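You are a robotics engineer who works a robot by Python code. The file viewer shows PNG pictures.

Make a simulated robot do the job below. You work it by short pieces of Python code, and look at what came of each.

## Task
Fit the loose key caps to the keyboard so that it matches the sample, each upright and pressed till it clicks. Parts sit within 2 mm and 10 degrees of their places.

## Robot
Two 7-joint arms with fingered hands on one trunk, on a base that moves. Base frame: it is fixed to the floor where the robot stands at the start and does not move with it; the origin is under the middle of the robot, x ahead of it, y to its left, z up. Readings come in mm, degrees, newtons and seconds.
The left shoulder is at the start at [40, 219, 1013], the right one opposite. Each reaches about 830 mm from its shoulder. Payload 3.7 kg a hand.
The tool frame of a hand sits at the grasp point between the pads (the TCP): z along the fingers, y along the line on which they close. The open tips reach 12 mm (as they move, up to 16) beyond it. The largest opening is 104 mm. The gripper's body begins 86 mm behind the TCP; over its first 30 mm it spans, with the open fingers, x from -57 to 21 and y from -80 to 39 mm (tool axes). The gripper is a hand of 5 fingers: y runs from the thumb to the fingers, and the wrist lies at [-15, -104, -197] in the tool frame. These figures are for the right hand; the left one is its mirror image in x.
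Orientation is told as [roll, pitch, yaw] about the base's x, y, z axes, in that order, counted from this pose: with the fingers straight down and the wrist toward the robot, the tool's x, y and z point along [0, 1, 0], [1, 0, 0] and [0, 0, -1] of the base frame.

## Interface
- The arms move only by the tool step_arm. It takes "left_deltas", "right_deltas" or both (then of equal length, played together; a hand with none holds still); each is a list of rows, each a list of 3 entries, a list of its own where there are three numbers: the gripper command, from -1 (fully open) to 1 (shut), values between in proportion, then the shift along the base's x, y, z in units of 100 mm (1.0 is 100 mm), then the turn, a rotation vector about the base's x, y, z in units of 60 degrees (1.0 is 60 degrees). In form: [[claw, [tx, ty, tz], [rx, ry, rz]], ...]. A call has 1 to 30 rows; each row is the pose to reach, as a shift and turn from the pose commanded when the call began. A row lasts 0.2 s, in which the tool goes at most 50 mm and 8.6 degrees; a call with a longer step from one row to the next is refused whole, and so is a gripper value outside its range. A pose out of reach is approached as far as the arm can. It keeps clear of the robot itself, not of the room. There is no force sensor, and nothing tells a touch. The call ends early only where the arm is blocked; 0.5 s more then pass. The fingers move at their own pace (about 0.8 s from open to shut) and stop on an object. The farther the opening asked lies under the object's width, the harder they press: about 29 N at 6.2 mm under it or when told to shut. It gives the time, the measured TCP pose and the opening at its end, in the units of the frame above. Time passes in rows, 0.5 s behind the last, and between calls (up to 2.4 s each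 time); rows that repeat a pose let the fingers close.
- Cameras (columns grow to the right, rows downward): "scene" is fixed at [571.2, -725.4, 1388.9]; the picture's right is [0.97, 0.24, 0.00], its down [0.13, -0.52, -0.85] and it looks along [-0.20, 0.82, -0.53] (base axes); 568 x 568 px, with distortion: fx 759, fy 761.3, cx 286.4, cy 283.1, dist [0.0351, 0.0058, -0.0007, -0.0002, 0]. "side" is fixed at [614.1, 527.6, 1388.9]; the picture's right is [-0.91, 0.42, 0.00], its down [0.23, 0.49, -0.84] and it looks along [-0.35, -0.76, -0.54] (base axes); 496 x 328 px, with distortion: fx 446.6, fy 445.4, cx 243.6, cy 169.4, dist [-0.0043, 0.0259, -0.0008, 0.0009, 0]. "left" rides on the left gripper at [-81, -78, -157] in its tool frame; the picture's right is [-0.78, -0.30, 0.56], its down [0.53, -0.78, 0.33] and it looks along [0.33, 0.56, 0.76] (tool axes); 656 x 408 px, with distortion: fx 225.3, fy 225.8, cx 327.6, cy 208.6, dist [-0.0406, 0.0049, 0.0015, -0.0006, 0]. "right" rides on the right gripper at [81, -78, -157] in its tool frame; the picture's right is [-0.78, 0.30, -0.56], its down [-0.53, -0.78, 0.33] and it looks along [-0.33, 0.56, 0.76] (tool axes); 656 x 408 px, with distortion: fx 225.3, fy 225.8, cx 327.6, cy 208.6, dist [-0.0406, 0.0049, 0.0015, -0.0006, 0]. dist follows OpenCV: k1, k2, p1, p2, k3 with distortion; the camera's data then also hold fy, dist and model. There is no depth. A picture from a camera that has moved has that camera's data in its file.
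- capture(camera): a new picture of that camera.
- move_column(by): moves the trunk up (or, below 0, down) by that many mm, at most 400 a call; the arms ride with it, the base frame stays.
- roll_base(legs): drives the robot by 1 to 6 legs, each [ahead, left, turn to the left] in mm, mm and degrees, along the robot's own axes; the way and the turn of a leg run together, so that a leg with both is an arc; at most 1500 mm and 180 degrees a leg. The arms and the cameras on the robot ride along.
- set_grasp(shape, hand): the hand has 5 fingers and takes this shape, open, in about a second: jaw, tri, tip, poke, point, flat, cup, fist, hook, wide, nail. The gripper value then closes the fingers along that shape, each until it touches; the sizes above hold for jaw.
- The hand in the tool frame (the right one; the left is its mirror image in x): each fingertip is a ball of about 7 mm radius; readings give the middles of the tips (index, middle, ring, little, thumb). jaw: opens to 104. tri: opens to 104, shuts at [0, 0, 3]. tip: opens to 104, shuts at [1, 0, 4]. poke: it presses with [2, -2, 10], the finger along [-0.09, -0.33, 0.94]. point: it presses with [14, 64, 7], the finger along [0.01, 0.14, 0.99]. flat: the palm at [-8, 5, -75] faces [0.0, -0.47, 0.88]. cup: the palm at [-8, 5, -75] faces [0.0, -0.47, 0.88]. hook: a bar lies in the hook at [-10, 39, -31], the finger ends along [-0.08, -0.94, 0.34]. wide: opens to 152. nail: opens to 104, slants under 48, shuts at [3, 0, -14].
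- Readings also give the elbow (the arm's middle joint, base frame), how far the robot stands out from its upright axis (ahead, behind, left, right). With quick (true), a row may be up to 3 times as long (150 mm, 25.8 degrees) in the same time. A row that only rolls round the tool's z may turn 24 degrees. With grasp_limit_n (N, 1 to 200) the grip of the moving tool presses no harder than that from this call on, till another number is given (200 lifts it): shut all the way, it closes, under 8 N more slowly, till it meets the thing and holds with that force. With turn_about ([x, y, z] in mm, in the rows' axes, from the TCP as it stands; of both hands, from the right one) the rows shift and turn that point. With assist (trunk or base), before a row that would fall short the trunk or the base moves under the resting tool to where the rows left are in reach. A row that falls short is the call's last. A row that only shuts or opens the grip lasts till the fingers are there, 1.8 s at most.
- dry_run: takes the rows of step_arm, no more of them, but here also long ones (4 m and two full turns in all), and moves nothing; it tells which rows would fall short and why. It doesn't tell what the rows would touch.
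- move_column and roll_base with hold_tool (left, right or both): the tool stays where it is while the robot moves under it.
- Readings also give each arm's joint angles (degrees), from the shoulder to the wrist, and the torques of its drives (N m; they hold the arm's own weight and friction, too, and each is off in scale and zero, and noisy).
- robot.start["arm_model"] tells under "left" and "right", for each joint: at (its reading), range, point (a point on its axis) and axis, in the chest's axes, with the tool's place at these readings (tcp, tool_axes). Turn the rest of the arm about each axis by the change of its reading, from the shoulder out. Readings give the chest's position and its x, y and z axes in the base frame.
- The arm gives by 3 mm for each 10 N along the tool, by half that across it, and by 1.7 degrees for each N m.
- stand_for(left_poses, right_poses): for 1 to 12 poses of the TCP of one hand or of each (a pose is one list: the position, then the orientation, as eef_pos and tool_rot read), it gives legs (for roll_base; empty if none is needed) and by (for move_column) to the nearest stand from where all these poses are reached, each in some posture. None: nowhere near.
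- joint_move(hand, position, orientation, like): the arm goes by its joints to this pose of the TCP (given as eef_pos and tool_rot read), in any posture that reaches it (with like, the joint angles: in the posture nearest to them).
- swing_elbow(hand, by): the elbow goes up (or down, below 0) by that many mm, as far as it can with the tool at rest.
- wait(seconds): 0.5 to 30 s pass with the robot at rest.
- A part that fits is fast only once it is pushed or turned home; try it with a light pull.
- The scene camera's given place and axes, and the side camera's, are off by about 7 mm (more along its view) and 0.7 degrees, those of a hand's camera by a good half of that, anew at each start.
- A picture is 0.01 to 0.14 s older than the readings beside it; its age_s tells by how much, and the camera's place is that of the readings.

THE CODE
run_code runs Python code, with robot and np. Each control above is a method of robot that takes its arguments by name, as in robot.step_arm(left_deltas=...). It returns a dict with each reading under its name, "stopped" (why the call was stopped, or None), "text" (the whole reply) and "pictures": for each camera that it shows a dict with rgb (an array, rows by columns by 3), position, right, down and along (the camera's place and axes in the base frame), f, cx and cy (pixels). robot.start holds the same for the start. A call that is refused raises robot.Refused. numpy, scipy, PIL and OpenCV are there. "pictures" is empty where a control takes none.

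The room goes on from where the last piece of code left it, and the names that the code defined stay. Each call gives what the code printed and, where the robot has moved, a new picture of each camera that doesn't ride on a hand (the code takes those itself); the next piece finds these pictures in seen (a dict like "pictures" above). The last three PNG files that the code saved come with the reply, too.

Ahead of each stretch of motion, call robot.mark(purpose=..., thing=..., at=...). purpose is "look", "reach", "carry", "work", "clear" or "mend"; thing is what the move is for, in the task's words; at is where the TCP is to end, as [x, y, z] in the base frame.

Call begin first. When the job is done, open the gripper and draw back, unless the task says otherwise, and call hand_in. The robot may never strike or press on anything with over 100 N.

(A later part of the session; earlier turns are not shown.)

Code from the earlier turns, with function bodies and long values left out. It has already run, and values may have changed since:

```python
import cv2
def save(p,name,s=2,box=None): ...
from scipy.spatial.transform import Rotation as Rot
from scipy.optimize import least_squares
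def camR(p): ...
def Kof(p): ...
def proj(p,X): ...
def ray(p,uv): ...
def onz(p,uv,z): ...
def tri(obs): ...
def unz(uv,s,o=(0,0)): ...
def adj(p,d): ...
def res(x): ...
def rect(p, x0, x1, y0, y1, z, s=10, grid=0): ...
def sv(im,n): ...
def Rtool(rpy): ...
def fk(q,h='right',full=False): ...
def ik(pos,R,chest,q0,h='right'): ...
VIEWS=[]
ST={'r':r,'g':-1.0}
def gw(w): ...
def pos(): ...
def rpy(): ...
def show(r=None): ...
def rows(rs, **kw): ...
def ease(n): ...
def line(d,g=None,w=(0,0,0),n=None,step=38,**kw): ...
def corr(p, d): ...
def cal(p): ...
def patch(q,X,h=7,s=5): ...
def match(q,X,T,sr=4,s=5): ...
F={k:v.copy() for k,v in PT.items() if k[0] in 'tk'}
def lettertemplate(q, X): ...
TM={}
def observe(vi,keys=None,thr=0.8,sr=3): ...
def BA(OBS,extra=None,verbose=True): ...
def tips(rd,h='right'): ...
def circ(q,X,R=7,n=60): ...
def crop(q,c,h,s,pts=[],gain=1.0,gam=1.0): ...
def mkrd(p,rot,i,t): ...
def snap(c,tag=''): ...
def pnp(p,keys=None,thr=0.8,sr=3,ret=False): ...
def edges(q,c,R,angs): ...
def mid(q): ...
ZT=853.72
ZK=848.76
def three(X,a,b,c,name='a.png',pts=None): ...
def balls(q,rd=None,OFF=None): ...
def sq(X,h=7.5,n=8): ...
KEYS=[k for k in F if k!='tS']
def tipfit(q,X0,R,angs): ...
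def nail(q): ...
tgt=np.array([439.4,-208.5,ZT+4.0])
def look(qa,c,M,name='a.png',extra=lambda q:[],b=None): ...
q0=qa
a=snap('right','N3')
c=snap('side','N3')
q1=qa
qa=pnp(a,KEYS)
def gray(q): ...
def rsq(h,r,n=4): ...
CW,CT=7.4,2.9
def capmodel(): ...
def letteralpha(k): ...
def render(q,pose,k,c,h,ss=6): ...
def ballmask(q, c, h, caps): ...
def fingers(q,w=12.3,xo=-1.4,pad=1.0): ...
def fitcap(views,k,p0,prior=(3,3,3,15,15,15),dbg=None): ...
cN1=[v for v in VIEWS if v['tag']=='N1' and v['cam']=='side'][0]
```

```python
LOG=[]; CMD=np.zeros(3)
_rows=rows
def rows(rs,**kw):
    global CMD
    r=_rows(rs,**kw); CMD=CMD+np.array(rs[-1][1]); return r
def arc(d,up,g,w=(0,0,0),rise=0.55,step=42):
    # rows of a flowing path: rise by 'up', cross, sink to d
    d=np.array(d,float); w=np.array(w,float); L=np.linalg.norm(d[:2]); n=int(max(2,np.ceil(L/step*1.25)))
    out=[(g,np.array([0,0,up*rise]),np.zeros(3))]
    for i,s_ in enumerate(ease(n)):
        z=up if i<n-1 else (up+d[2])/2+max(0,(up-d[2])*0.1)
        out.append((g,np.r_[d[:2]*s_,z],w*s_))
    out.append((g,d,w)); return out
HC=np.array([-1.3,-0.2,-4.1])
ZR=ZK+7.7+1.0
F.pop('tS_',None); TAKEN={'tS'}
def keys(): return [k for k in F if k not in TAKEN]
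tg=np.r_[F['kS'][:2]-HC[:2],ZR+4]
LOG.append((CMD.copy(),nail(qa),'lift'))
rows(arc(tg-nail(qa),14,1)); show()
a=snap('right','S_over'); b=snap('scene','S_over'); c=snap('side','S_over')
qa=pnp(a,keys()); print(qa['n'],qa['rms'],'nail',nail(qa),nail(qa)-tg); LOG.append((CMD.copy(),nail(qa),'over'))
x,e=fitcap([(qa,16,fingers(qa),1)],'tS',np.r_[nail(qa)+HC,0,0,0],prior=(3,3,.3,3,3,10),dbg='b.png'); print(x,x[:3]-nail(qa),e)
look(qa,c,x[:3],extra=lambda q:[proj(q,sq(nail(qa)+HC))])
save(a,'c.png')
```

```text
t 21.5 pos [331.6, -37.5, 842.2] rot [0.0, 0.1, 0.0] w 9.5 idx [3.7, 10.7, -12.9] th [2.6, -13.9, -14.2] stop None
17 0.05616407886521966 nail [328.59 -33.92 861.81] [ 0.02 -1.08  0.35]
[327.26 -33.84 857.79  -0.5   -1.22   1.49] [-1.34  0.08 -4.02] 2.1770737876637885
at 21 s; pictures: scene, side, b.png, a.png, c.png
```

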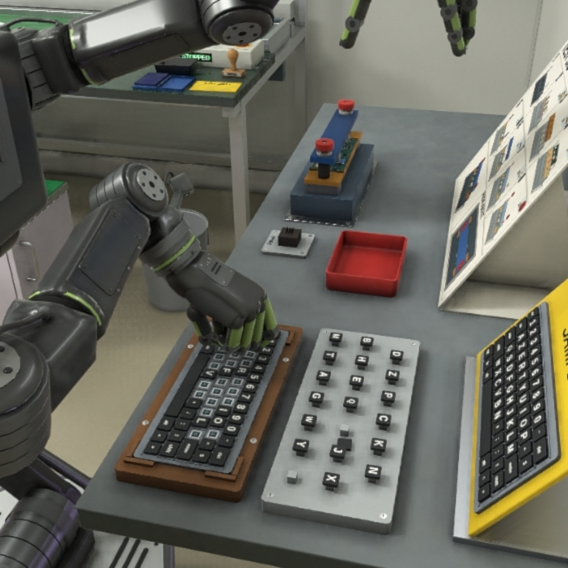

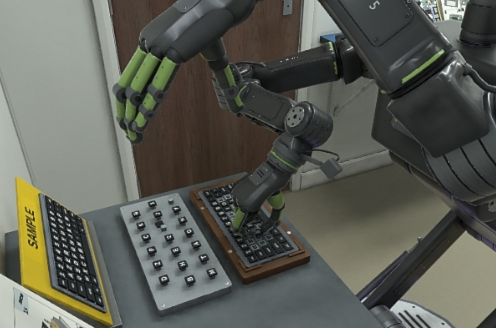

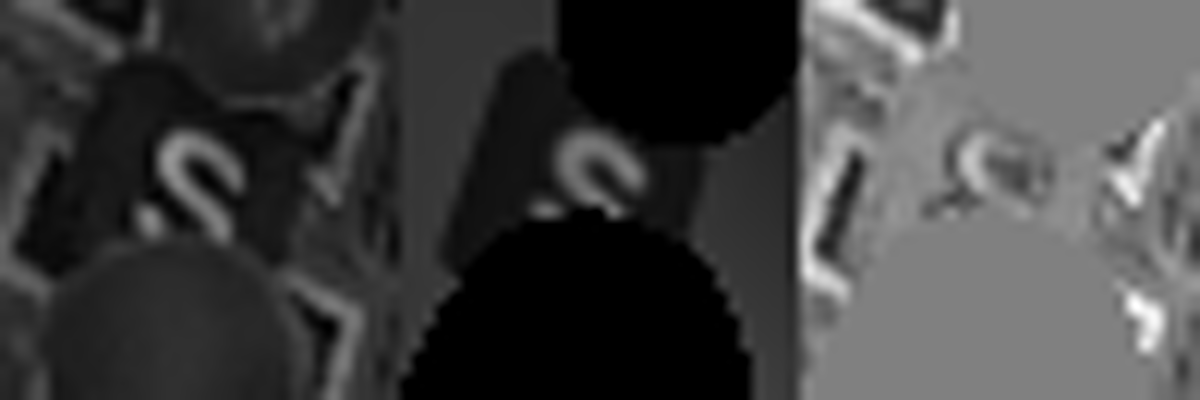

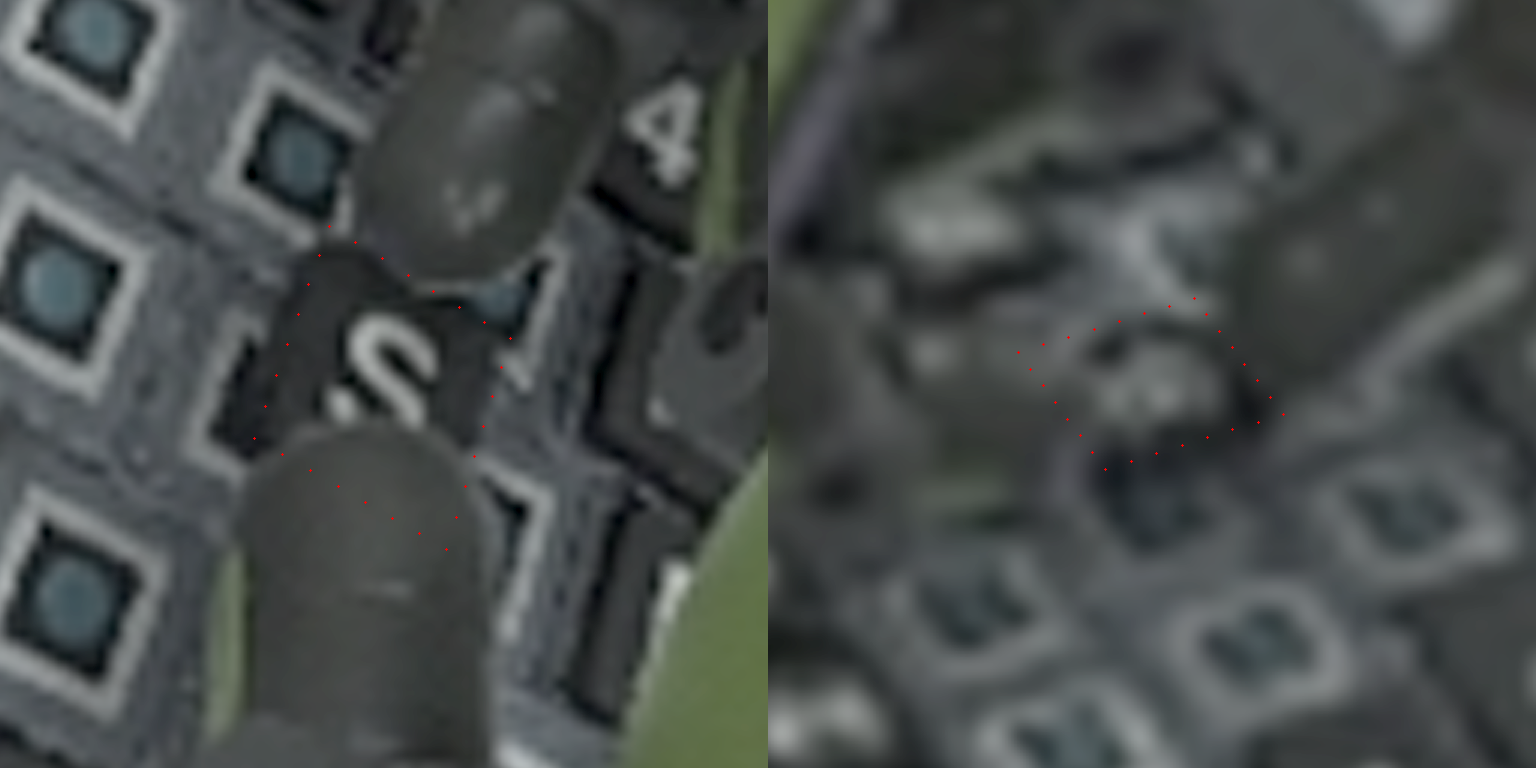

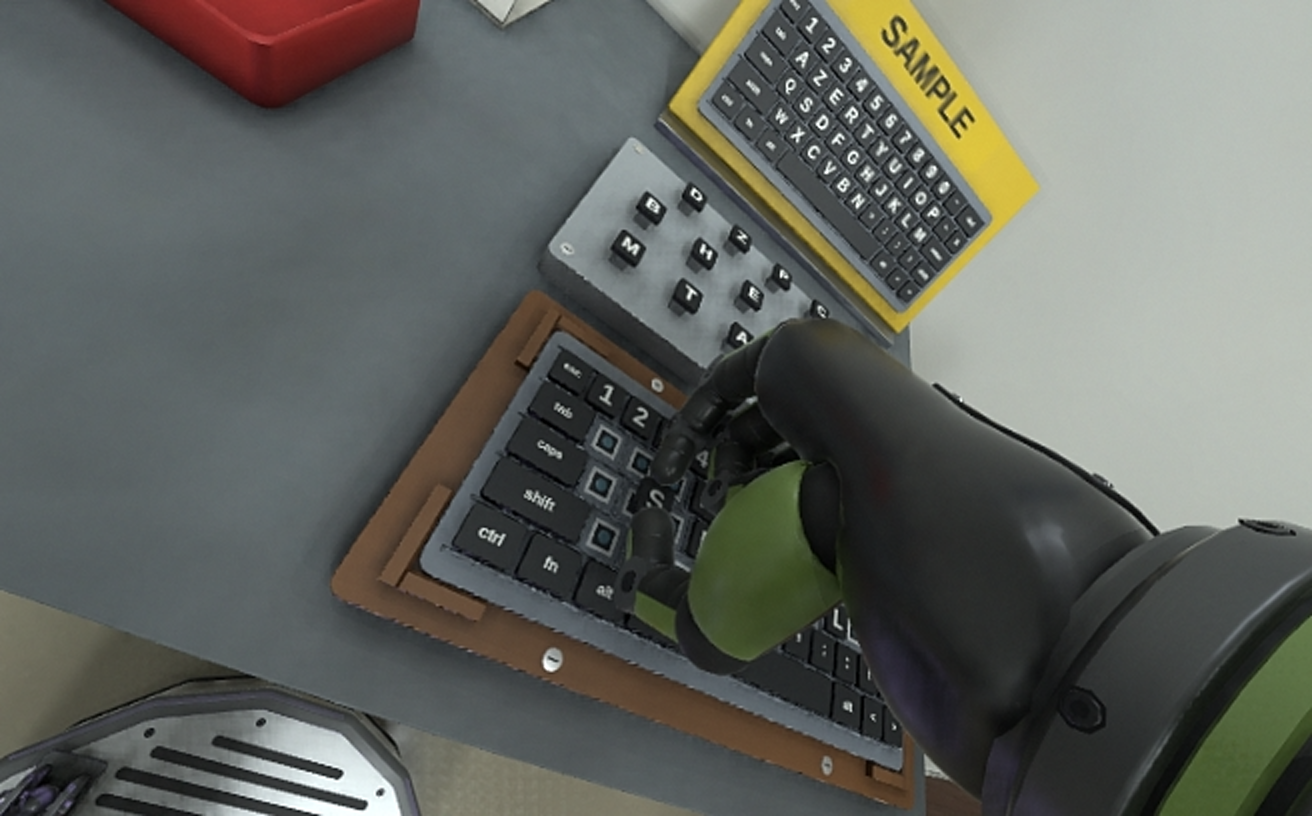

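```python
HC=x[:3]-nail(qa)
tg=np.r_[F['kS'][:2]-HC[:2],ZR]
line(tg-nail(qa),n=2); show()
a=snap('right','S_low'); qa=pnp(a,keys()); print(qa['n'],qa['rms'],'nail',nail(qa),nail(qa)-tg); LOG.append((CMD.copy(),nail(qa),'low'))
x,e=fitcap([(qa,16,fingers(qa),1)],'tS',np.r_[nail(qa)+HC,0,0,0],prior=(3,3,.3,3,3,10)); print(x,x[:3]-F['kS'],e)
```

```text
t 22.3 pos [332.1, -36.8, 838.8] rot [0.1, 0.1, 0.0] w 9.5 idx [3.7, 10.7, -12.9] th [2.6, -13.9, -14.2] stop None
16 0.05241757398075699 nail [328.82 -32.05 857.86] [0.21 1.07 0.4 ]
[327.51 -32.02 853.85   0.8    0.06   2.64] [0.23 1.02 8.21] 1.893834693029542
at 22 s; pictures: scene, side
```

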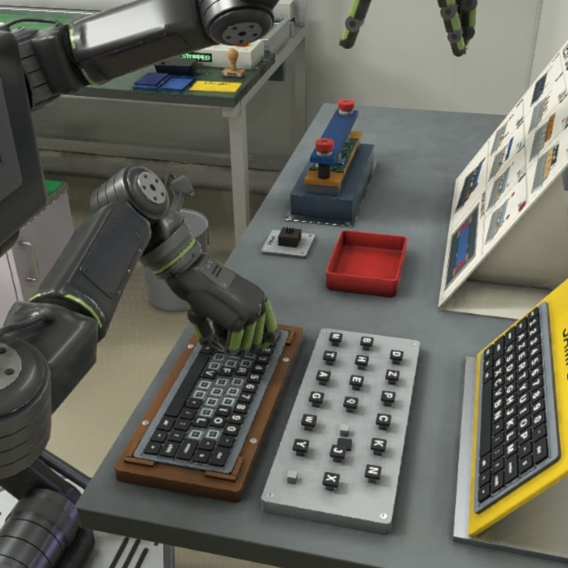

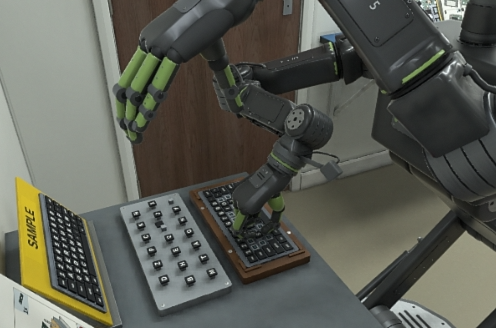

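```python
ZR=856.8
tg=np.r_[F['kS'][:2]-HC[:2],ZR]
d=tg-nail(qa)
rows([(1,d,(0,0,0))]); show()
a=snap('right','S_low2'); qa=pnp(a,keys()); print('nail',nail(qa),nail(qa)-tg); LOG.append((CMD.copy(),nail(qa),'low'))
x,e=fitcap([(qa,16,fingers(qa),1)],'tS',np.r_[nail(qa)+HC,0,0,0],prior=(3,3,.3,3,3,10)); print(x,x[:3]-F['kS'],e)
if np.abs(x[:2]-F['kS'][:2]).max()<0.7:
    robot.mark(purpose='clear',thing='key cap S',at=list(pos()))
    rows([(gw(21),(0,0,0),(0,0,0))]); show()
    a=snap('right','S_rel'); c=snap('side','S_rel'); b=snap('scene','S_rel'); qa=pnp(a,keys()); print('nail',nail(qa),nail(qa)-tg)
    K0=np.r_[F['kS'][:2],ZK]
    look(qa,c,K0,extra=lambda q:[proj(q,sq(K0))])
    print(fitcap([(qa,16,fingers(qa,17.8,-0.2),1)],'tS',np.r_[K0+[0,0,1],0,0,0],prior=(3,3,2,10,10,10),dbg='b.png'),K0)
```

```text
t 22.7 pos [332.0, -37.7, 838.3] rot [0.0, 0.1, 0.0] w 9.5 idx [3.7, 10.7, -12.9] th [2.6, -13.9, -14.2] stop None
nail [328.13 -33.55 856.76] [-0.48 -0.43 -0.04]
[326.85 -33.6  852.65   1.8   -1.48   3.49] [-0.42 -0.56  7.01] 1.8465200888598778
t 24.0 pos [332.0, -37.7, 838.3] rot [0.0, 0.1, 0.0] w 20.6 idx [1.8, 18.2, -13.2] th [2.2, -18.1, -14.4] stop None
nail [328.1 -33.5 856.8] [-0.51 -0.38 -0.  ]
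(array([327.19, -33.13, 850.2 ,  -0.41,   1.02,  -3.31]), np.float64(2.1381193583369447)) [327.28 -33.04 848.76]
at 24 s; pictures: scene, side, a.png, b.png
```

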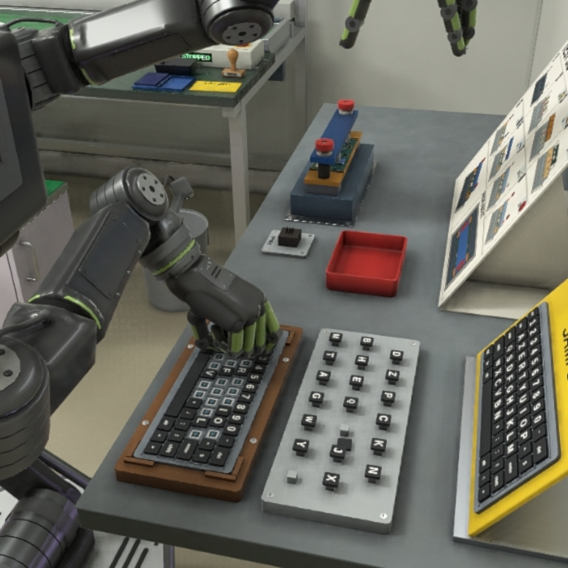

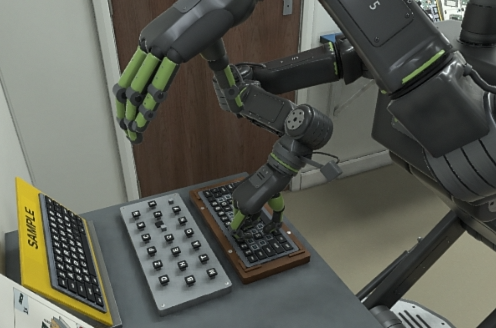

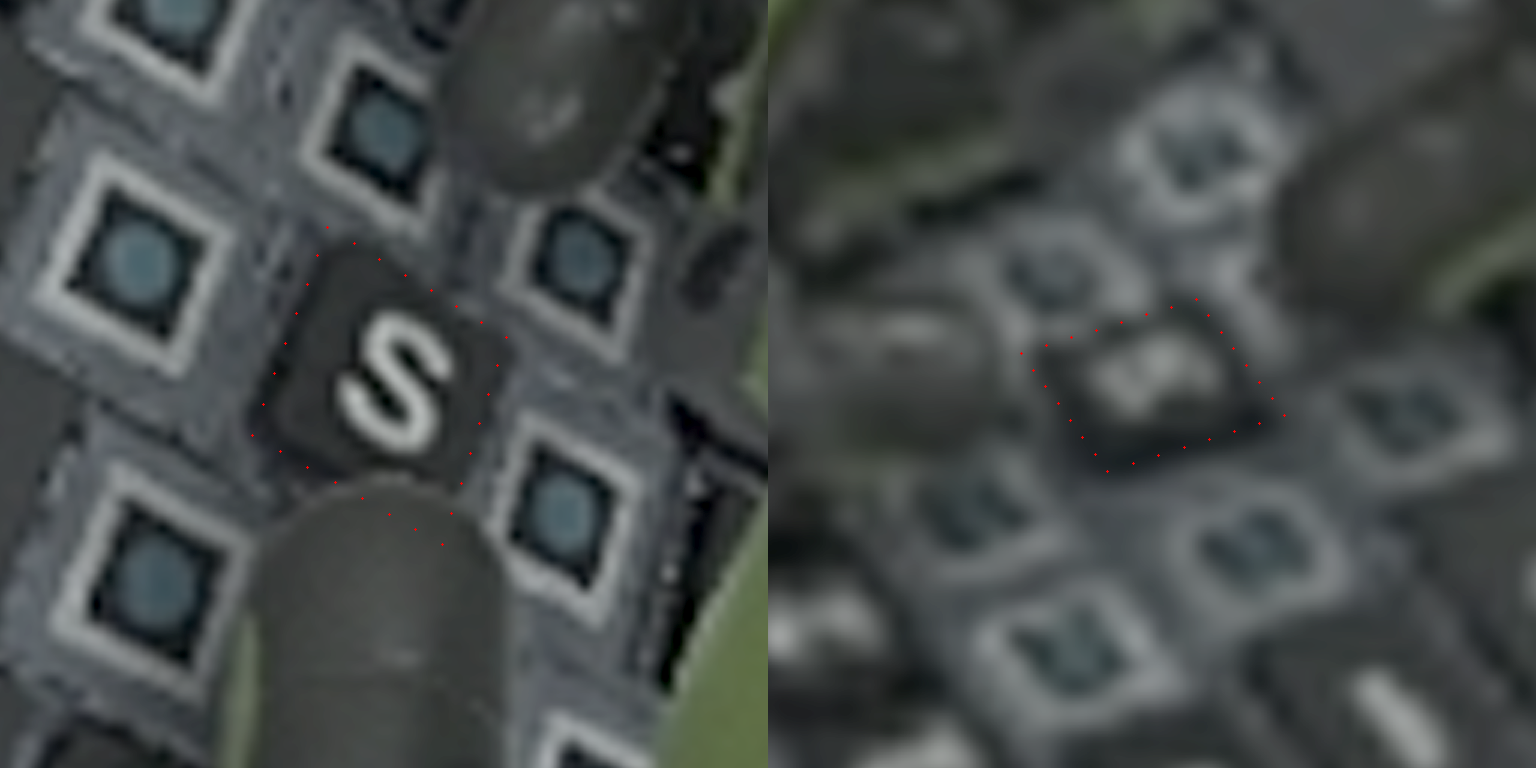

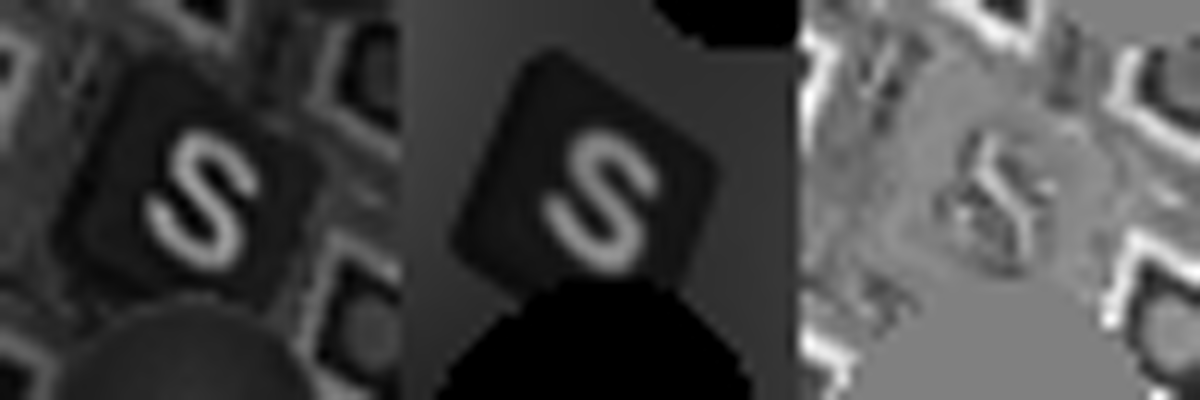

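```python
robot.mark(purpose='work',thing='key cap S',at=[331,-37.5,835])
dxy=np.r_[F['kS'][:2]+[0.3,0]-nail(qa)[:2],0]; Z=np.array([0,0,1.]); O=(0,0,0)
n0=nail(qa); c0=CMD.copy()
rows([(gw(21),Z*3.5,O),(gw(3),dxy+Z*5,O),(gw(3),dxy+Z*4.5,O),(gw(3),dxy+Z*1,O),(gw(3),dxy-Z*1.5,O)],grasp_limit_n=20); show()
a=snap('right','S_p1'); qa=pnp(a,keys()); print('nail',nail(qa),'cmd',n0+CMD-c0); q1=qa; t1=ST['r']['right_joint torques']
rows([(gw(3),-Z*2.5,O)]); show()
a=snap('right','S_p2'); c=snap('side','S_p2'); qa=pnp(a,keys()); print('nail',nail(qa),'cmd',n0+CMD-c0); print(t1,ST['r']['right_joint torques'])
sv(np.hstack([crop(q,proj(q,K0)[0],32,12,[proj(q,sq(K0))],gam=0.6) for q in (q1,qa)]),'b.png')
look(qa,c,K0,extra=lambda q:[proj(q,sq(K0))])
```

```text
t 25.5 pos [330.1, -37.7, 837.2] rot [0.1, 0.1, 0.0] w 4.5 idx [4.0, 5.5, -15.3] th [2.8, -10.1, -16.2] stop None
nail [328.01 -33.21 855.44] cmd [327.58 -33.04 855.3 ]
t 26.2 pos [330.8, -35.4, 836.2] rot [0.3, -0.1, 0.0] w 2.7 idx [3.4, 6.1, -14.8] th [2.5, -7.6, -16.4] stop None
nail [328.12 -32.59 854.63] cmd [327.58 -33.04 852.8 ]
[11.91, 0.91, 5.47, 1.09, -0.81, -0.03, -0.1] [10.84, 0.46, 4.34, 0.61, -0.26, 0.05, -0.09]
at 26 s; pictures: scene, side, b.png, a.png
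```

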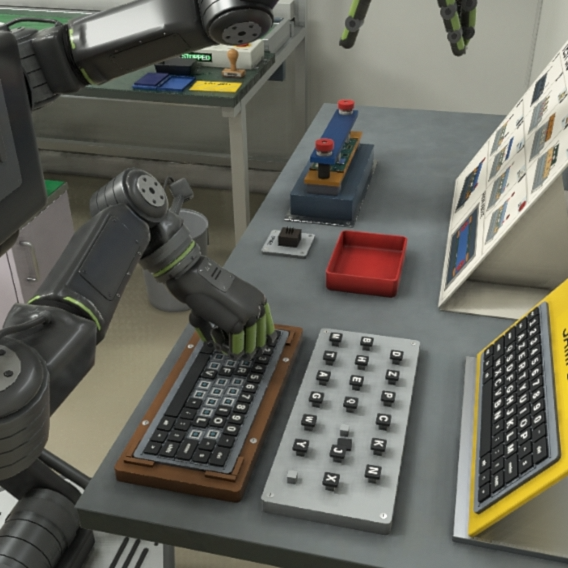

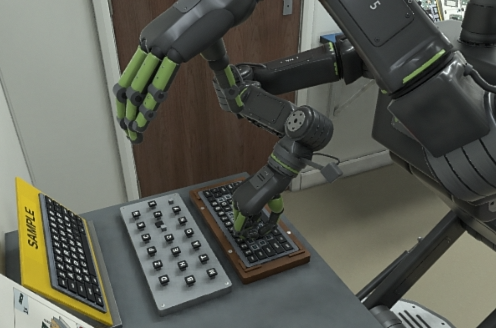

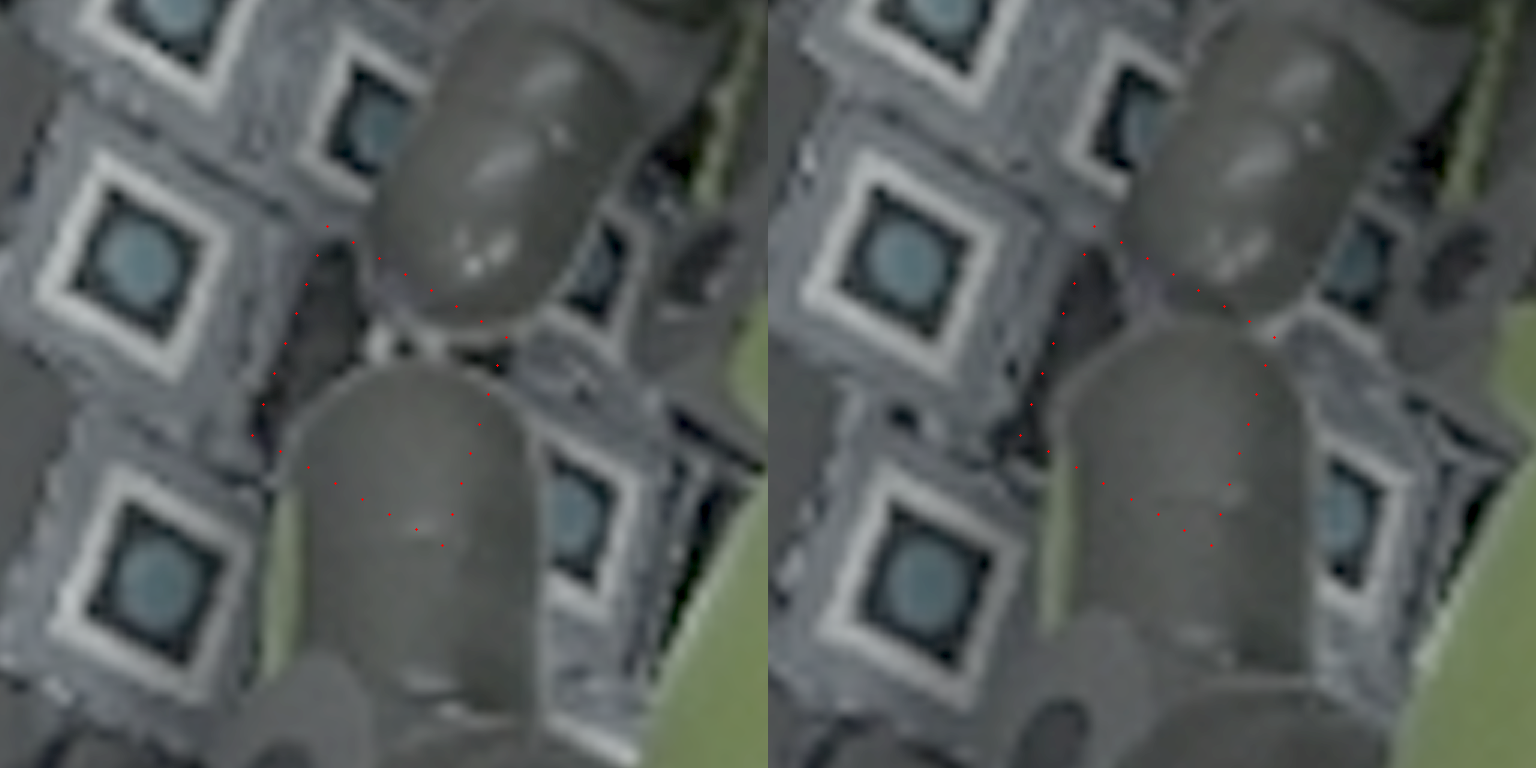

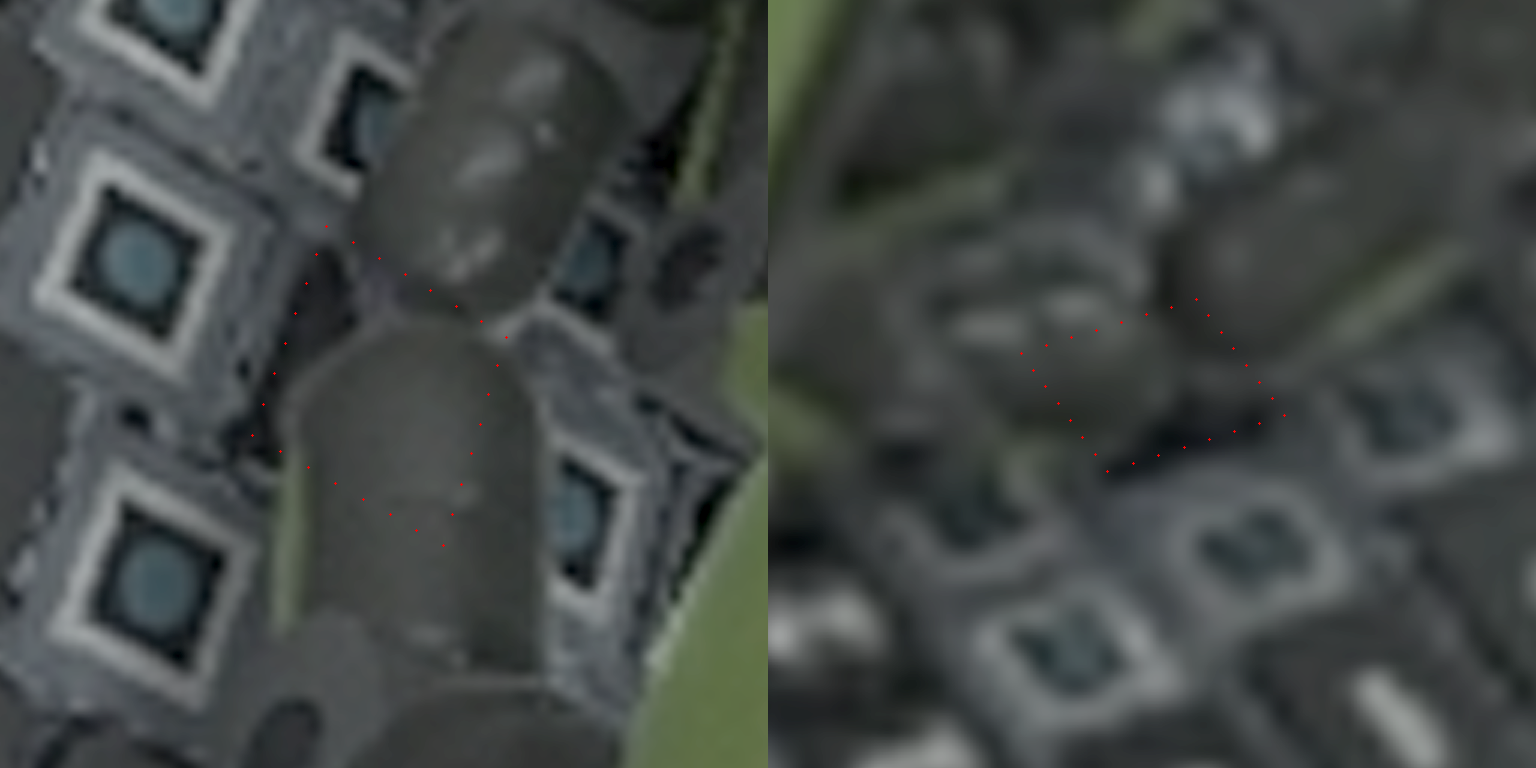

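```python
rows([(gw(3),-Z*1.6,O)]); show()
a=snap('right','S_p3'); qa=pnp(a,keys()); print('nail',nail(qa),'cmd',n0+CMD-c0)
robot.mark(purpose='clear',thing='key cap S',at=[331,-37,850])
rows([(gw(3),Z*7,O),(gw(21),Z*14,O),(gw(21),Z*18,O)]); show()
a=snap('right','S_done'); c=snap('side','S_done'); b=snap('scene','S_done'); qa=pnp(a,keys()); print('nail',nail(qa),'cmd',n0+CMD-c0); LOG.append((CMD.copy(),nail(qa),'up'))
look(qa,c,K0,extra=lambda q:[proj(q,sq(K0))])
print(fitcap([(qa,16,fingers(qa,17.8,-0.2),1)],'tS',np.r_[K0,0,0,0],prior=(3,3,2,10,10,10),dbg='b.png'),K0)
print(match(qa,K0,TM['tS'],3))
```

```text
t 27.7 pos [331.9, -35.1, 837.6] rot [0.4, -0.2, 0.0] w 4.2 idx [2.6, 7.9, -12.8] th [1.9, -9.8, -14.5] stop None
nail [328.78 -32.14 855.67] cmd [327.58 -33.04 851.2 ]
t 28.8 pos [330.0, -37.8, 850.3] rot [0.0, 0.1, 0.0] w 23.5 idx [2.5, 17.5, -14.7] th [1.6, -19.0, -15.0] stop None
nail [327.97 -33.35 868.67] cmd [327.58 -33.04 869.2 ]
(array([326.51, -32.13, 850.5 ,   0.4 ,   1.94,  -2.66]), np.float64(2.7939943417981103)) [327.28 -33.04 848.76]
(array([327.33, -32.97, 848.76]), np.float32(0.96720916))
at 29 s; pictures: scene, side, a.png, b.png
```

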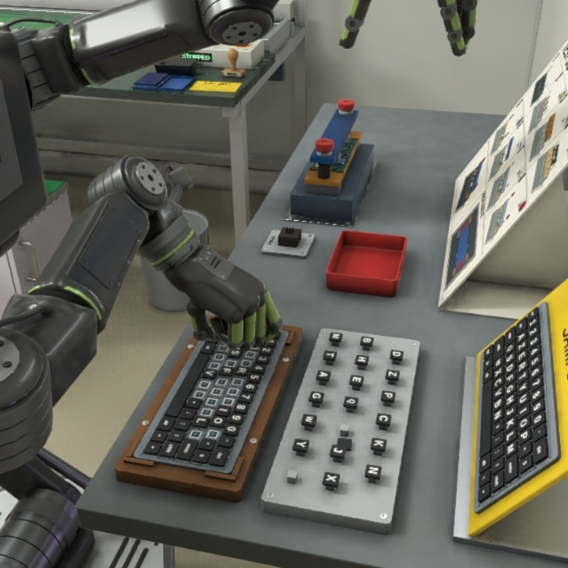

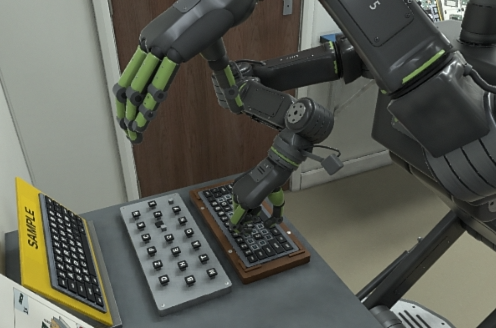

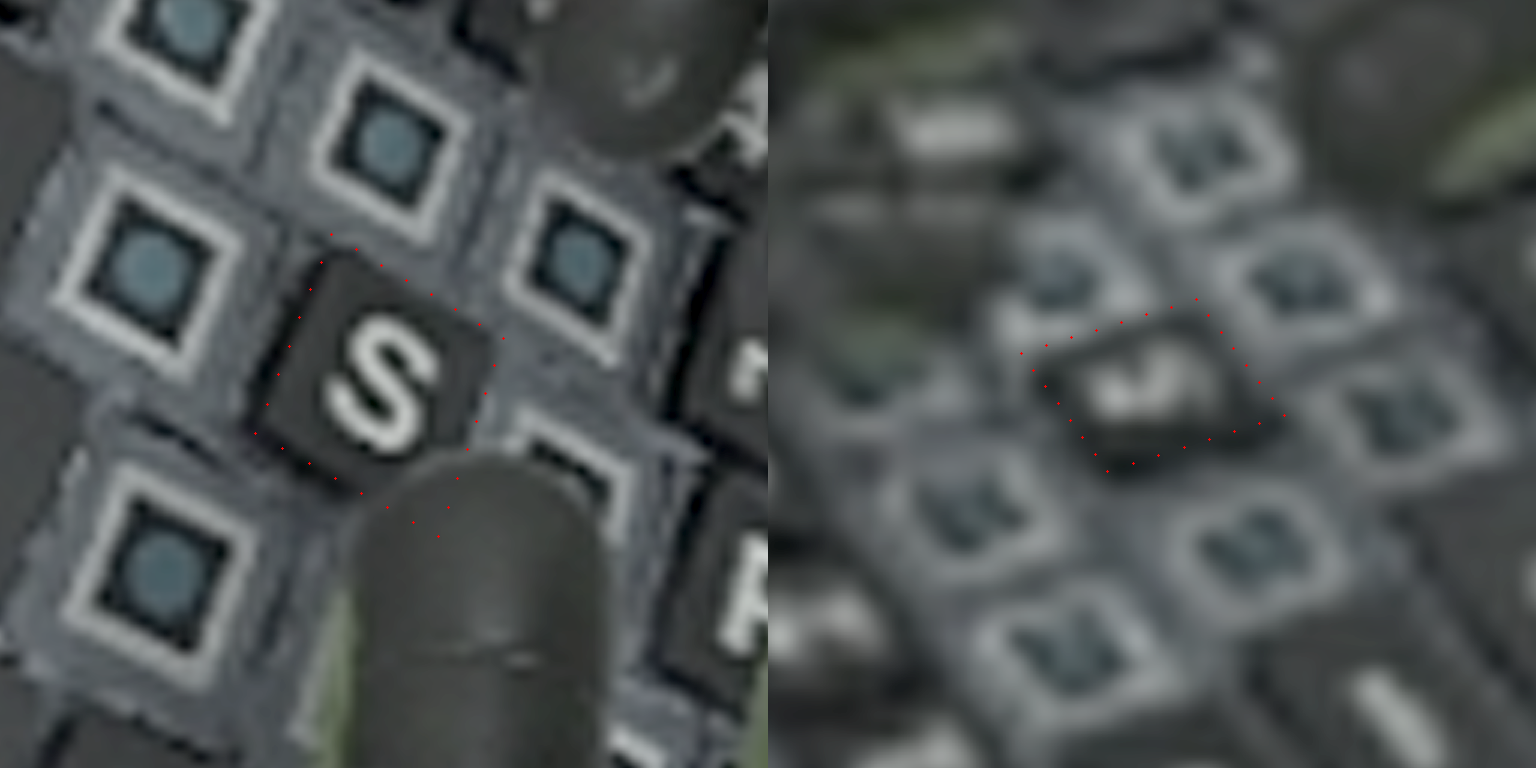

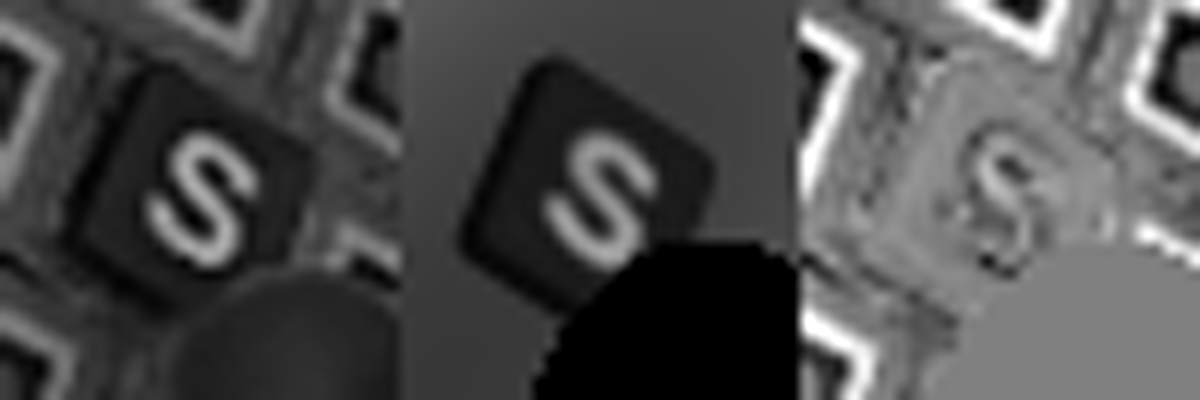

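```python
def matchrot(q,X,T,sr=3):
    best=[]
    angs=np.arange(-8,8.1,2)
    for an in angs:
        n=T.shape[0]; Tm=cv2.warpAffine(T,cv2.getRotationMatrix2D(((n-1)/2,(n-1)/2),an,1),(n,n),borderMode=cv2.BORDER_REPLICATE)
        best.append(match(q,X,Tm,sr))
    sc_=np.array([b[1] for b in best]); i=int(sc_.argmax()); an=angs[i]
    if 0<i<len(angs)-1: an=an+2*0.5*(sc_[i-1]-sc_[i+1])/(sc_[i-1]-2*sc_[i]+sc_[i+1])
    return best[i][0],round(float(an),1),round(float(sc_[i]),3)
def byv(tag,cam): return [v for v in VIEWS if v['tag']==tag and v['cam']==cam][-1]
for tag in ('S_rel','S_done'):
    q=pnp(byv(tag,'right'),keys()); qd=cal(byv(tag,'side'))
    Xa,an,s1=matchrot(q,K0,TM['tS']); Xb,s2=match(qd,K0,cv2.GaussianBlur(TM['tS'],(0,0),5),3)
    print(tag,Xa-K0,an,s1,Xb-K0,s2,tri([(q,proj(q,Xa)[0]),(qd,proj(qd,Xb)[0])]))
sv(np.vstack([rect(pnp(byv(t,'right'),keys()),298,372,-75,25,ZK,9,10) for t in ('S_rel','S_done')]),'a.png')
```

```text
S_rel [ 0.65 -0.87  0.  ] -2.1 0.972 [-0.5  -1.17  0.  ] 0.9408545 (array([327.34, -33.27, 849.8 ]), [array([-0.1,  0. ]), array([-0., -0.])])
S_done [0.06 0.06 0.  ] -3.3 0.971 [ 0.17 -0.06  0.  ] 0.90846545 (array([327.41, -33.07, 848.7 ]), [array([ 0.1, -0. ]), array([0., 0.])])
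at 29 s; pictures: a.png
```

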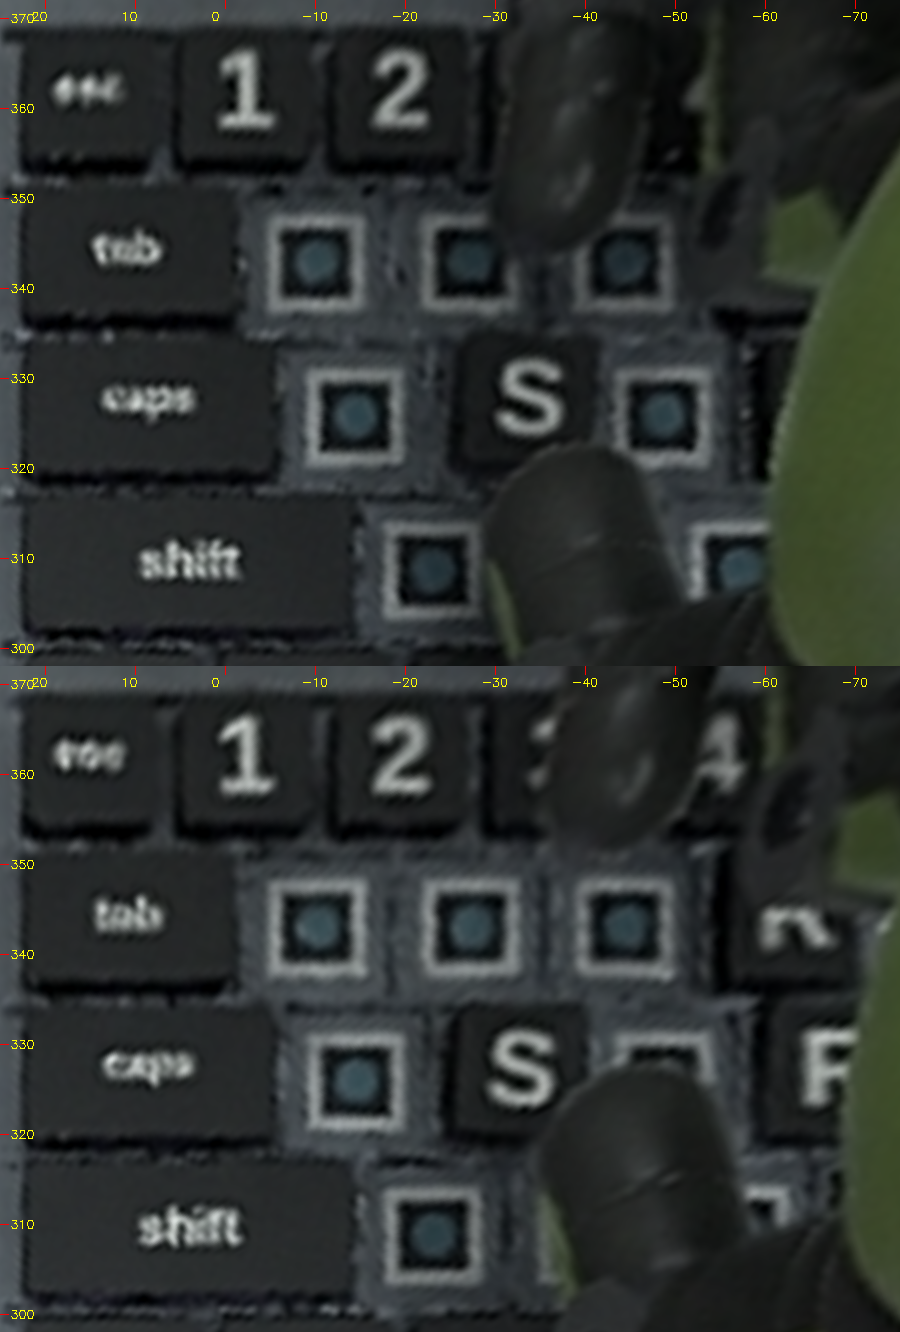

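```python
FB={}
def patch(q,X,h=7,s=5,B=None):
    ex,ey=B if B is not None else (np.array([1.,0,0]),np.array([0,1.,0]))
    n=int(h*s); a=np.arange(-n,n+1)/s; V,U=np.meshgrid(-a,-a)
    uv=proj(q,X+U.ravel()[:,None]*ex+V.ravel()[:,None]*ey).astype(np.float32); g=gray(q); H,W=g.shape
    ok=uv[:,0].min()>1 and uv[:,1].min()>1 and uv[:,0].max()<W-2 and uv[:,1].max()<H-2 and ((X-q['position'])@camR(q)[2])/np.linalg.norm(X-q['position'])>0.45
    return cv2.remap(g,uv[:,0].reshape(U.shape),uv[:,1].reshape(U.shape),cv2.INTER_CUBIC),ok
def match(q,X,T,sr=4,s=5,B=None):
    ex,ey=B if B is not None else (np.array([1.,0,0]),np.array([0,1.,0]))
    h=(T.shape[0]-1)/2/s; im,ok=patch(q,X,h+sr+1e-6,s,B)
    if not ok: return None,0
    m=cv2.matchTemplate(cv2.GaussianBlur(im,(0,0),1.5),cv2.GaussianBlur(T,(0,0),2),cv2.TM_CCOEFF_NORMED)
    i,j=np.unravel_index(m.argmax(),m.shape)
    if min(i,j)==0 or max(i,j)==m.shape[0]-1: return None,0
    di=0.5*(m[i-1,j]-m[i+1,j])/(m[i-1,j]-2*m[i,j]+m[i+1,j]); dj=0.5*(m[i,j-1]-m[i,j+1])/(m[i,j-1]-2*m[i,j]+m[i,j+1]); c=(m.shape[0]-1)/2
    return X-(i+di-c)/s*ex-(j+dj-c)/s*ey,m[i,j]
def pnp(p,ks=None,thr=0.86,sr=3):
    q=cal(p); gray(q); q0=q
    for it in range(2):
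        ob=[]
        for k in ks or keys():
            if TM.get(k) is None: continue
            X,sc_=match(q,F[k],TM[k],sr,B=FB.get(k))
            if X is not None and sc_>thr: ob.append((k,proj(q,X)[0]))
        X=np.array([F[k] for k,u in ob]); U=np.array([u for k,u in ob])
        s=least_squares(lambda d:np.r_[((proj(corr(q0,d),X)-U)/0.08).ravel(),d/np.array([1,1,1,.15,.15,.15])],np.zeros(6),loss='cauchy',f_scale=2.5)
        q=corr(q0,s.x)
    q['n']=len(ob); q['rms']=round(float(np.median(np.linalg.norm(proj(q,X)-U,axis=1))),3); q['d']=s.x; q['keys']=[k for k,u in ob]
    return q
F['cS']=np.array([327.36,-33.02,ZK]); 
qS=pnp(byv('S_done','right'),keys()); TM['cS']=TM['tS']
q10=pnp(VIEWS[10]); q13=pnp(VIEWS[13]); qo=pnp(byv('S_over','right')); qn=pnp(byv('N1','right')); q3=pnp(VIEWS[3])
# labels on the keyboard
for k,q,xy in [('esc',qS,(362.3,14.2)),('tab',qS,(344.7,9.5)),('caps',qS,(327.6,7.5)),('shift',qS,(309.8,3)),('ctrl',qS,(292.3,12)),('fn',qS,(292.3,-9)),
               ('del',q13,(362.6,-198)),('enter',q13,(327.7,-196)),('alt2',q10,(292.7,-166)),('shift2',q10,(310.2,-199))]:
    F['l'+k]=np.r_[xy,ZK]; TM['l'+k]=patch(q,F['l'+k],5.6)[0]
# sample letters
sp={k:tri([(q10,unz(a,2)),(qo,unz(b,2))])[0] for k,a,b in [('A',(422,87),(802,61)),('P',(604,229),(932,212)),('W',(417,142),(781,117)),('N',(519,219),(858,201)),('1',(423,53),(812,24)),('0',(607,202),(943,188))]}
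ij={'A':(1,0.5),'P':(1,9.5),'W':(3,1.25),'N':(3,6.25),'1':(0,0),'0':(0,9)}
co=np.linalg.lstsq(np.array([[1,*ij[k]] for k in sp]),np.array(list(sp.values())),rcond=None)[0]; print(co)
ex=-co[1]/np.linalg.norm(co[1]); ey=-co[2]/np.linalg.norm(co[2])
for i,(row,o) in enumerate([('1234567890',0),('AZERTYUIOP',.5),('QSDFGHJKLM',.75),('WXCVBN',1.25)]):
    for j,ch in enumerate(row):
        X=co[0]+i*co[1]+(j+o)*co[2]; k='m'+ch
        ref=next(q for q in (q13,q10) if patch(q,X,10,5,(ex,ey))[1])
        T=patch(ref,X,5.6,5,(ex,ey))[0]; ob=[(ref,proj(ref,X)[0])]
        for q in (q10,q13,qo,qn,qS):
            if q is ref: continue
            Y,s_=match(q,X,T,4,B=(ex,ey))
            if Y is not None and s_>0.88: ob.append((q,proj(q,Y)[0]))
        if len(ob)>=3:
            Y,e=tri(ob)
            if np.abs(e).max()<0.25: F[k]=Y; TM[k]=T; FB[k]=(ex,ey)
print([k for k in F if k[0]=='m'])
sv(np.hstack([TM[k] for k in F if k[0]=='l']).clip(0,255).astype(np.uint8),'a.png')
for t in ('N1','S_over','S_done'):
    q=pnp(byv(t,'right')); print(t,q['n'],q['rms'],nail(q))
for c_,n_,t in LOG: print(t,n_-c_)
```

```text
[[656.08  -1.52 922.15]
 [-10.    -0.07 -14.17]
 [  0.21 -17.41   0.  ]]
['m2', 'm3', 'm4', 'm5', 'm6', 'm7', 'm8', 'm9', 'm0', 'mA', 'mZ', 'mE', 'mR', 'mT', 'mY', 'mU', 'mI', 'mO', 'mP', 'mQ', 'mS', 'mD', 'mF', 'mG', 'mH', 'mJ', 'mK', 'mL', 'mM', 'mW', 'mX', 'mC', 'mV', 'mB', 'mN']
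N1 32 0.042 [ 439.42 -208.01  857.19]
S_over 59 0.039 [328.64 -33.96 861.71]
S_done 59 0.033 [327.9  -33.3  868.81]
lift [ 438.96 -208.    862.38]
over [ 438.98 -209.08  862.73]
low [ 439.18 -208.    863.14]
low [ 438.7  -208.43  863.1 ]
up [ 439.07 -208.69  862.61]
at 29 s; pictures: a.png
```

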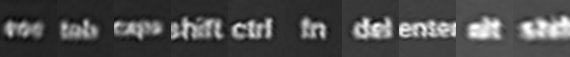

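```python
for tag in ('col','S_done'):
    q=cal(byv(tag,'scene')); print(tag,[(k,(match(q,F[k],TM[k],3)[0]-F[k])[:2]) for k in ('tX','tY','tJ','tN')])
OFF=np.array([439.0,-208.3,862.9])
def cmdpos(): return CMD+OFF
def sm(n): t=np.arange(1,n+1)/n; return 3*t**2-2*t**3
def travel(p0,p1,g,ztop,zarr,lift=None):
    # absolute nail points: rise, cross, arrive at zarr, sink to p1
    L=np.linalg.norm((p1-p0)[:2]); n=int(max(3,np.ceil(L/31))); out=[]
    if lift is not None: out.append((g,np.r_[p0[:2],lift]))
    for i,s_ in enumerate(sm(n)):
        t=(i+1)/n; z=ztop+4*np.sin(np.pi*t)*(L>80) if i<n-1 else zarr
        out.append((g,np.r_[p0[:2]+(p1-p0)[:2]*s_,z]))
    out+=[(g,np.r_[p1[:2],p1[2]+0.35*(zarr-p1[2])]),(g,p1)]
    return out
def run(path,**kw):
    c=cmdpos(); return rows([(g,p-c,O) for g,p in path],**kw)
def see(tag,upd=0.0,name=''):
    global OFF
    q=pnp(snap('right',tag)); e=nail(q)-cmdpos(); LOG.append((CMD.copy(),nail(q),name or tag))
    if upd and q['n']>=8: OFF=OFF+upd*e
    return q
def tcp(p): return [round(float(v),1) for v in p+np.array([3.0,-4.5,-18.5])]
HG=3.8; ZR=857.1; ZP=851.9; GO=gw(21)
def grasp_point(k): return np.r_[F['t'+k][:2]+[0.3,0],ZT+HG]
def reach(k,pre=[]):
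    tg=grasp_point(k); robot.mark(purpose='reach',thing='key cap '+k,at=tcp(tg))
    p0=pre[-1][1] if pre else cmdpos()
    run(pre+travel(p0,tg,GO,869,866))
    q=see(k+'_at',0.3); X,an,s_=matchrot(q,F['t'+k],TM['t'+k]); e=nail(q)-tg
    print(k,'at: n',q['n'],q['rms'],'err',e,'cap moved',None if X is None else (X-F['t'+k])[:2],an,s_,'w',ST['r']['right_width'],'stop',ST['r']['stopped'])
    ok=X is not None and s_>0.85 and np.abs(X-F['t'+k]).max()<1 and ST['r']['stopped'] is None
    if ok and (abs(e[0])>1.5 or abs(e[1])>1.2 or abs(e[2])>0.9):
        rows([(GO,-0.8*e,O)]); q=see(k+'_at'); print(' corrected',nail(q)-tg)
    return q,ok
def grip(k):
    rows([(1,O,O)],grasp_limit_n=5); TAKEN.add('t'+k)
    q=see(k+'_grip'); x,e=fitcap([(q,16,fingers(q),1)],'t'+k,np.r_[nail(q)[:2]+[-1.3,0],ZT,0,0,0],prior=(3,3,.3,6,6,10),dbg='g.png')
    hc=x[:3]-nail(q); w=ST['r']['right_width']; print(k,'grip: w',w,'hc',hc,'rot',x[3:],'fit',round(e,2))
    return q,hc,(7.5<w<12 and np.abs(x[3:]).max()<7 and e<2)
def carry(k,hc):
    tg=np.r_[F['k'+k][:2]-hc[:2],ZR]; robot.mark(purpose='carry',thing='key cap '+k,at=tcp(tg)); p0=cmdpos()
    run(travel(p0,tg,1,870,864,lift=p0[2]+6))
    for it in range(3):
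        q=see(k+'_low',0.3 if it==0 else 0); x,e=fitcap([(q,16,fingers(q),1)],'t'+k,np.r_[nail(q)+hc,0,0,0],prior=(3,3,.2,2,2,6),dbg='h.png')
        err=np.r_[(nail(q)+hc-F['k'+k])[:2],nail(q)[2]-ZR]; slip=x[:3]-nail(q)-hc
        print(k,'low: n',q['n'],q['rms'],'err',err,'slip',slip,'w',ST['r']['right_width'],'stop',ST['r']['stopped'])
        if np.abs(slip).max()>0.8 or ST['r']['right_width']<7: return q,False
        if np.abs(err[:2]).max()<0.85 and err[2]<1.0: return q,True
        rows([(1,-0.7*np.r_[err[:2],max(err[2],0)],O)])
    return q,False
def seat(k,tag,q=None):
    K0=np.r_[F['k'+k][:2],ZK]; T=TM['t'+k]; ob=[]; an=None; info=[]
    if q is not None:
        X,an,s_=matchrot(q,K0,T,4)
        if X is not None and s_>0.8: ob.append((q,proj(q,X)[0])); info.append(('hand',(X-K0)[:2].round(2),an,s_))
    for c,bl in (('side',5),('scene',1.5)):
        v=cal(byv(tag,c)); X,s_=match(v,K0,cv2.GaussianBlur(T,(0,0),bl),4)
        if X is not None and s_>0.8: ob.append((v,proj(v,X)[0])); info.append((c,(X-K0)[:2].round(2),round(float(s_),2)))
    d=tri(ob)[0]-K0 if len(ob)>1 else None
    return d,an,info
def release(k):
    robot.mark(purpose='carry',thing='key cap '+k,at=tcp(cmdpos()))
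    rows([(GO,O,O)]); q=see(k+'_rel'); c=snap('side',k+'_rel'); snap('scene',k+'_rel')
    d,an,info=seat(k,k+'_rel',q); print(k,'released:',d,info)
    K0=np.r_[F['k'+k][:2],ZK]; look(q,c,K0,'r.png',extra=lambda q:[proj(q,sq(K0))])
    h=info[0] if info and info[0][0]=='hand' else None
    return q,(h is not None and np.abs(h[1]-[0.55,-0.55]).max()<0.9 and abs(an)<7.5)
def press(k):
    c=np.r_[F['k'+k][:2]+[0.3,0],0]; p0=cmdpos(); robot.mark(purpose='work',thing='key cap '+k,at=tcp(c+Z*855)); G3=gw(3)
    run([(GO,p0+Z*3.5),(G3,c+Z*862),(G3,c+Z*861.3),(G3,c+Z*857.5),(G3,c+Z*854.3),(G3,c+Z*ZP)],grasp_limit_n=20)
    q=see(k+'_press'); print(k,'press: give',nail(q)-cmdpos(),'z',nail(q)[2].round(2),'stop',ST['r']['stopped'])
    return [(G3,c+Z*859),(GO,c+Z*866)]
q,ok=reach('Q'); c=snap('side','Q_at'); look(q,c,F['tQ'])
```

```text
col [('tX', array([ 0.  , -0.02])), ('tY', array([0.02, 0.03])), ('tJ', array([-0.01, -0.05])), ('tN', array([0.03, 0.01]))]
S_done [('tX', array([ 0.46, -0.14])), ('tY', array([0.03, 0.02])), ('tJ', array([-0.01, -0.05])), ('tN', array([0.03, 0.01]))]
Q at: n 45 0.056 err [-0.21  0.56 -0.59] cap moved [-0.03  0.01] 0.7 0.986 w 22.8 stop None
at 31 s; pictures: scene, side, a.png
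```

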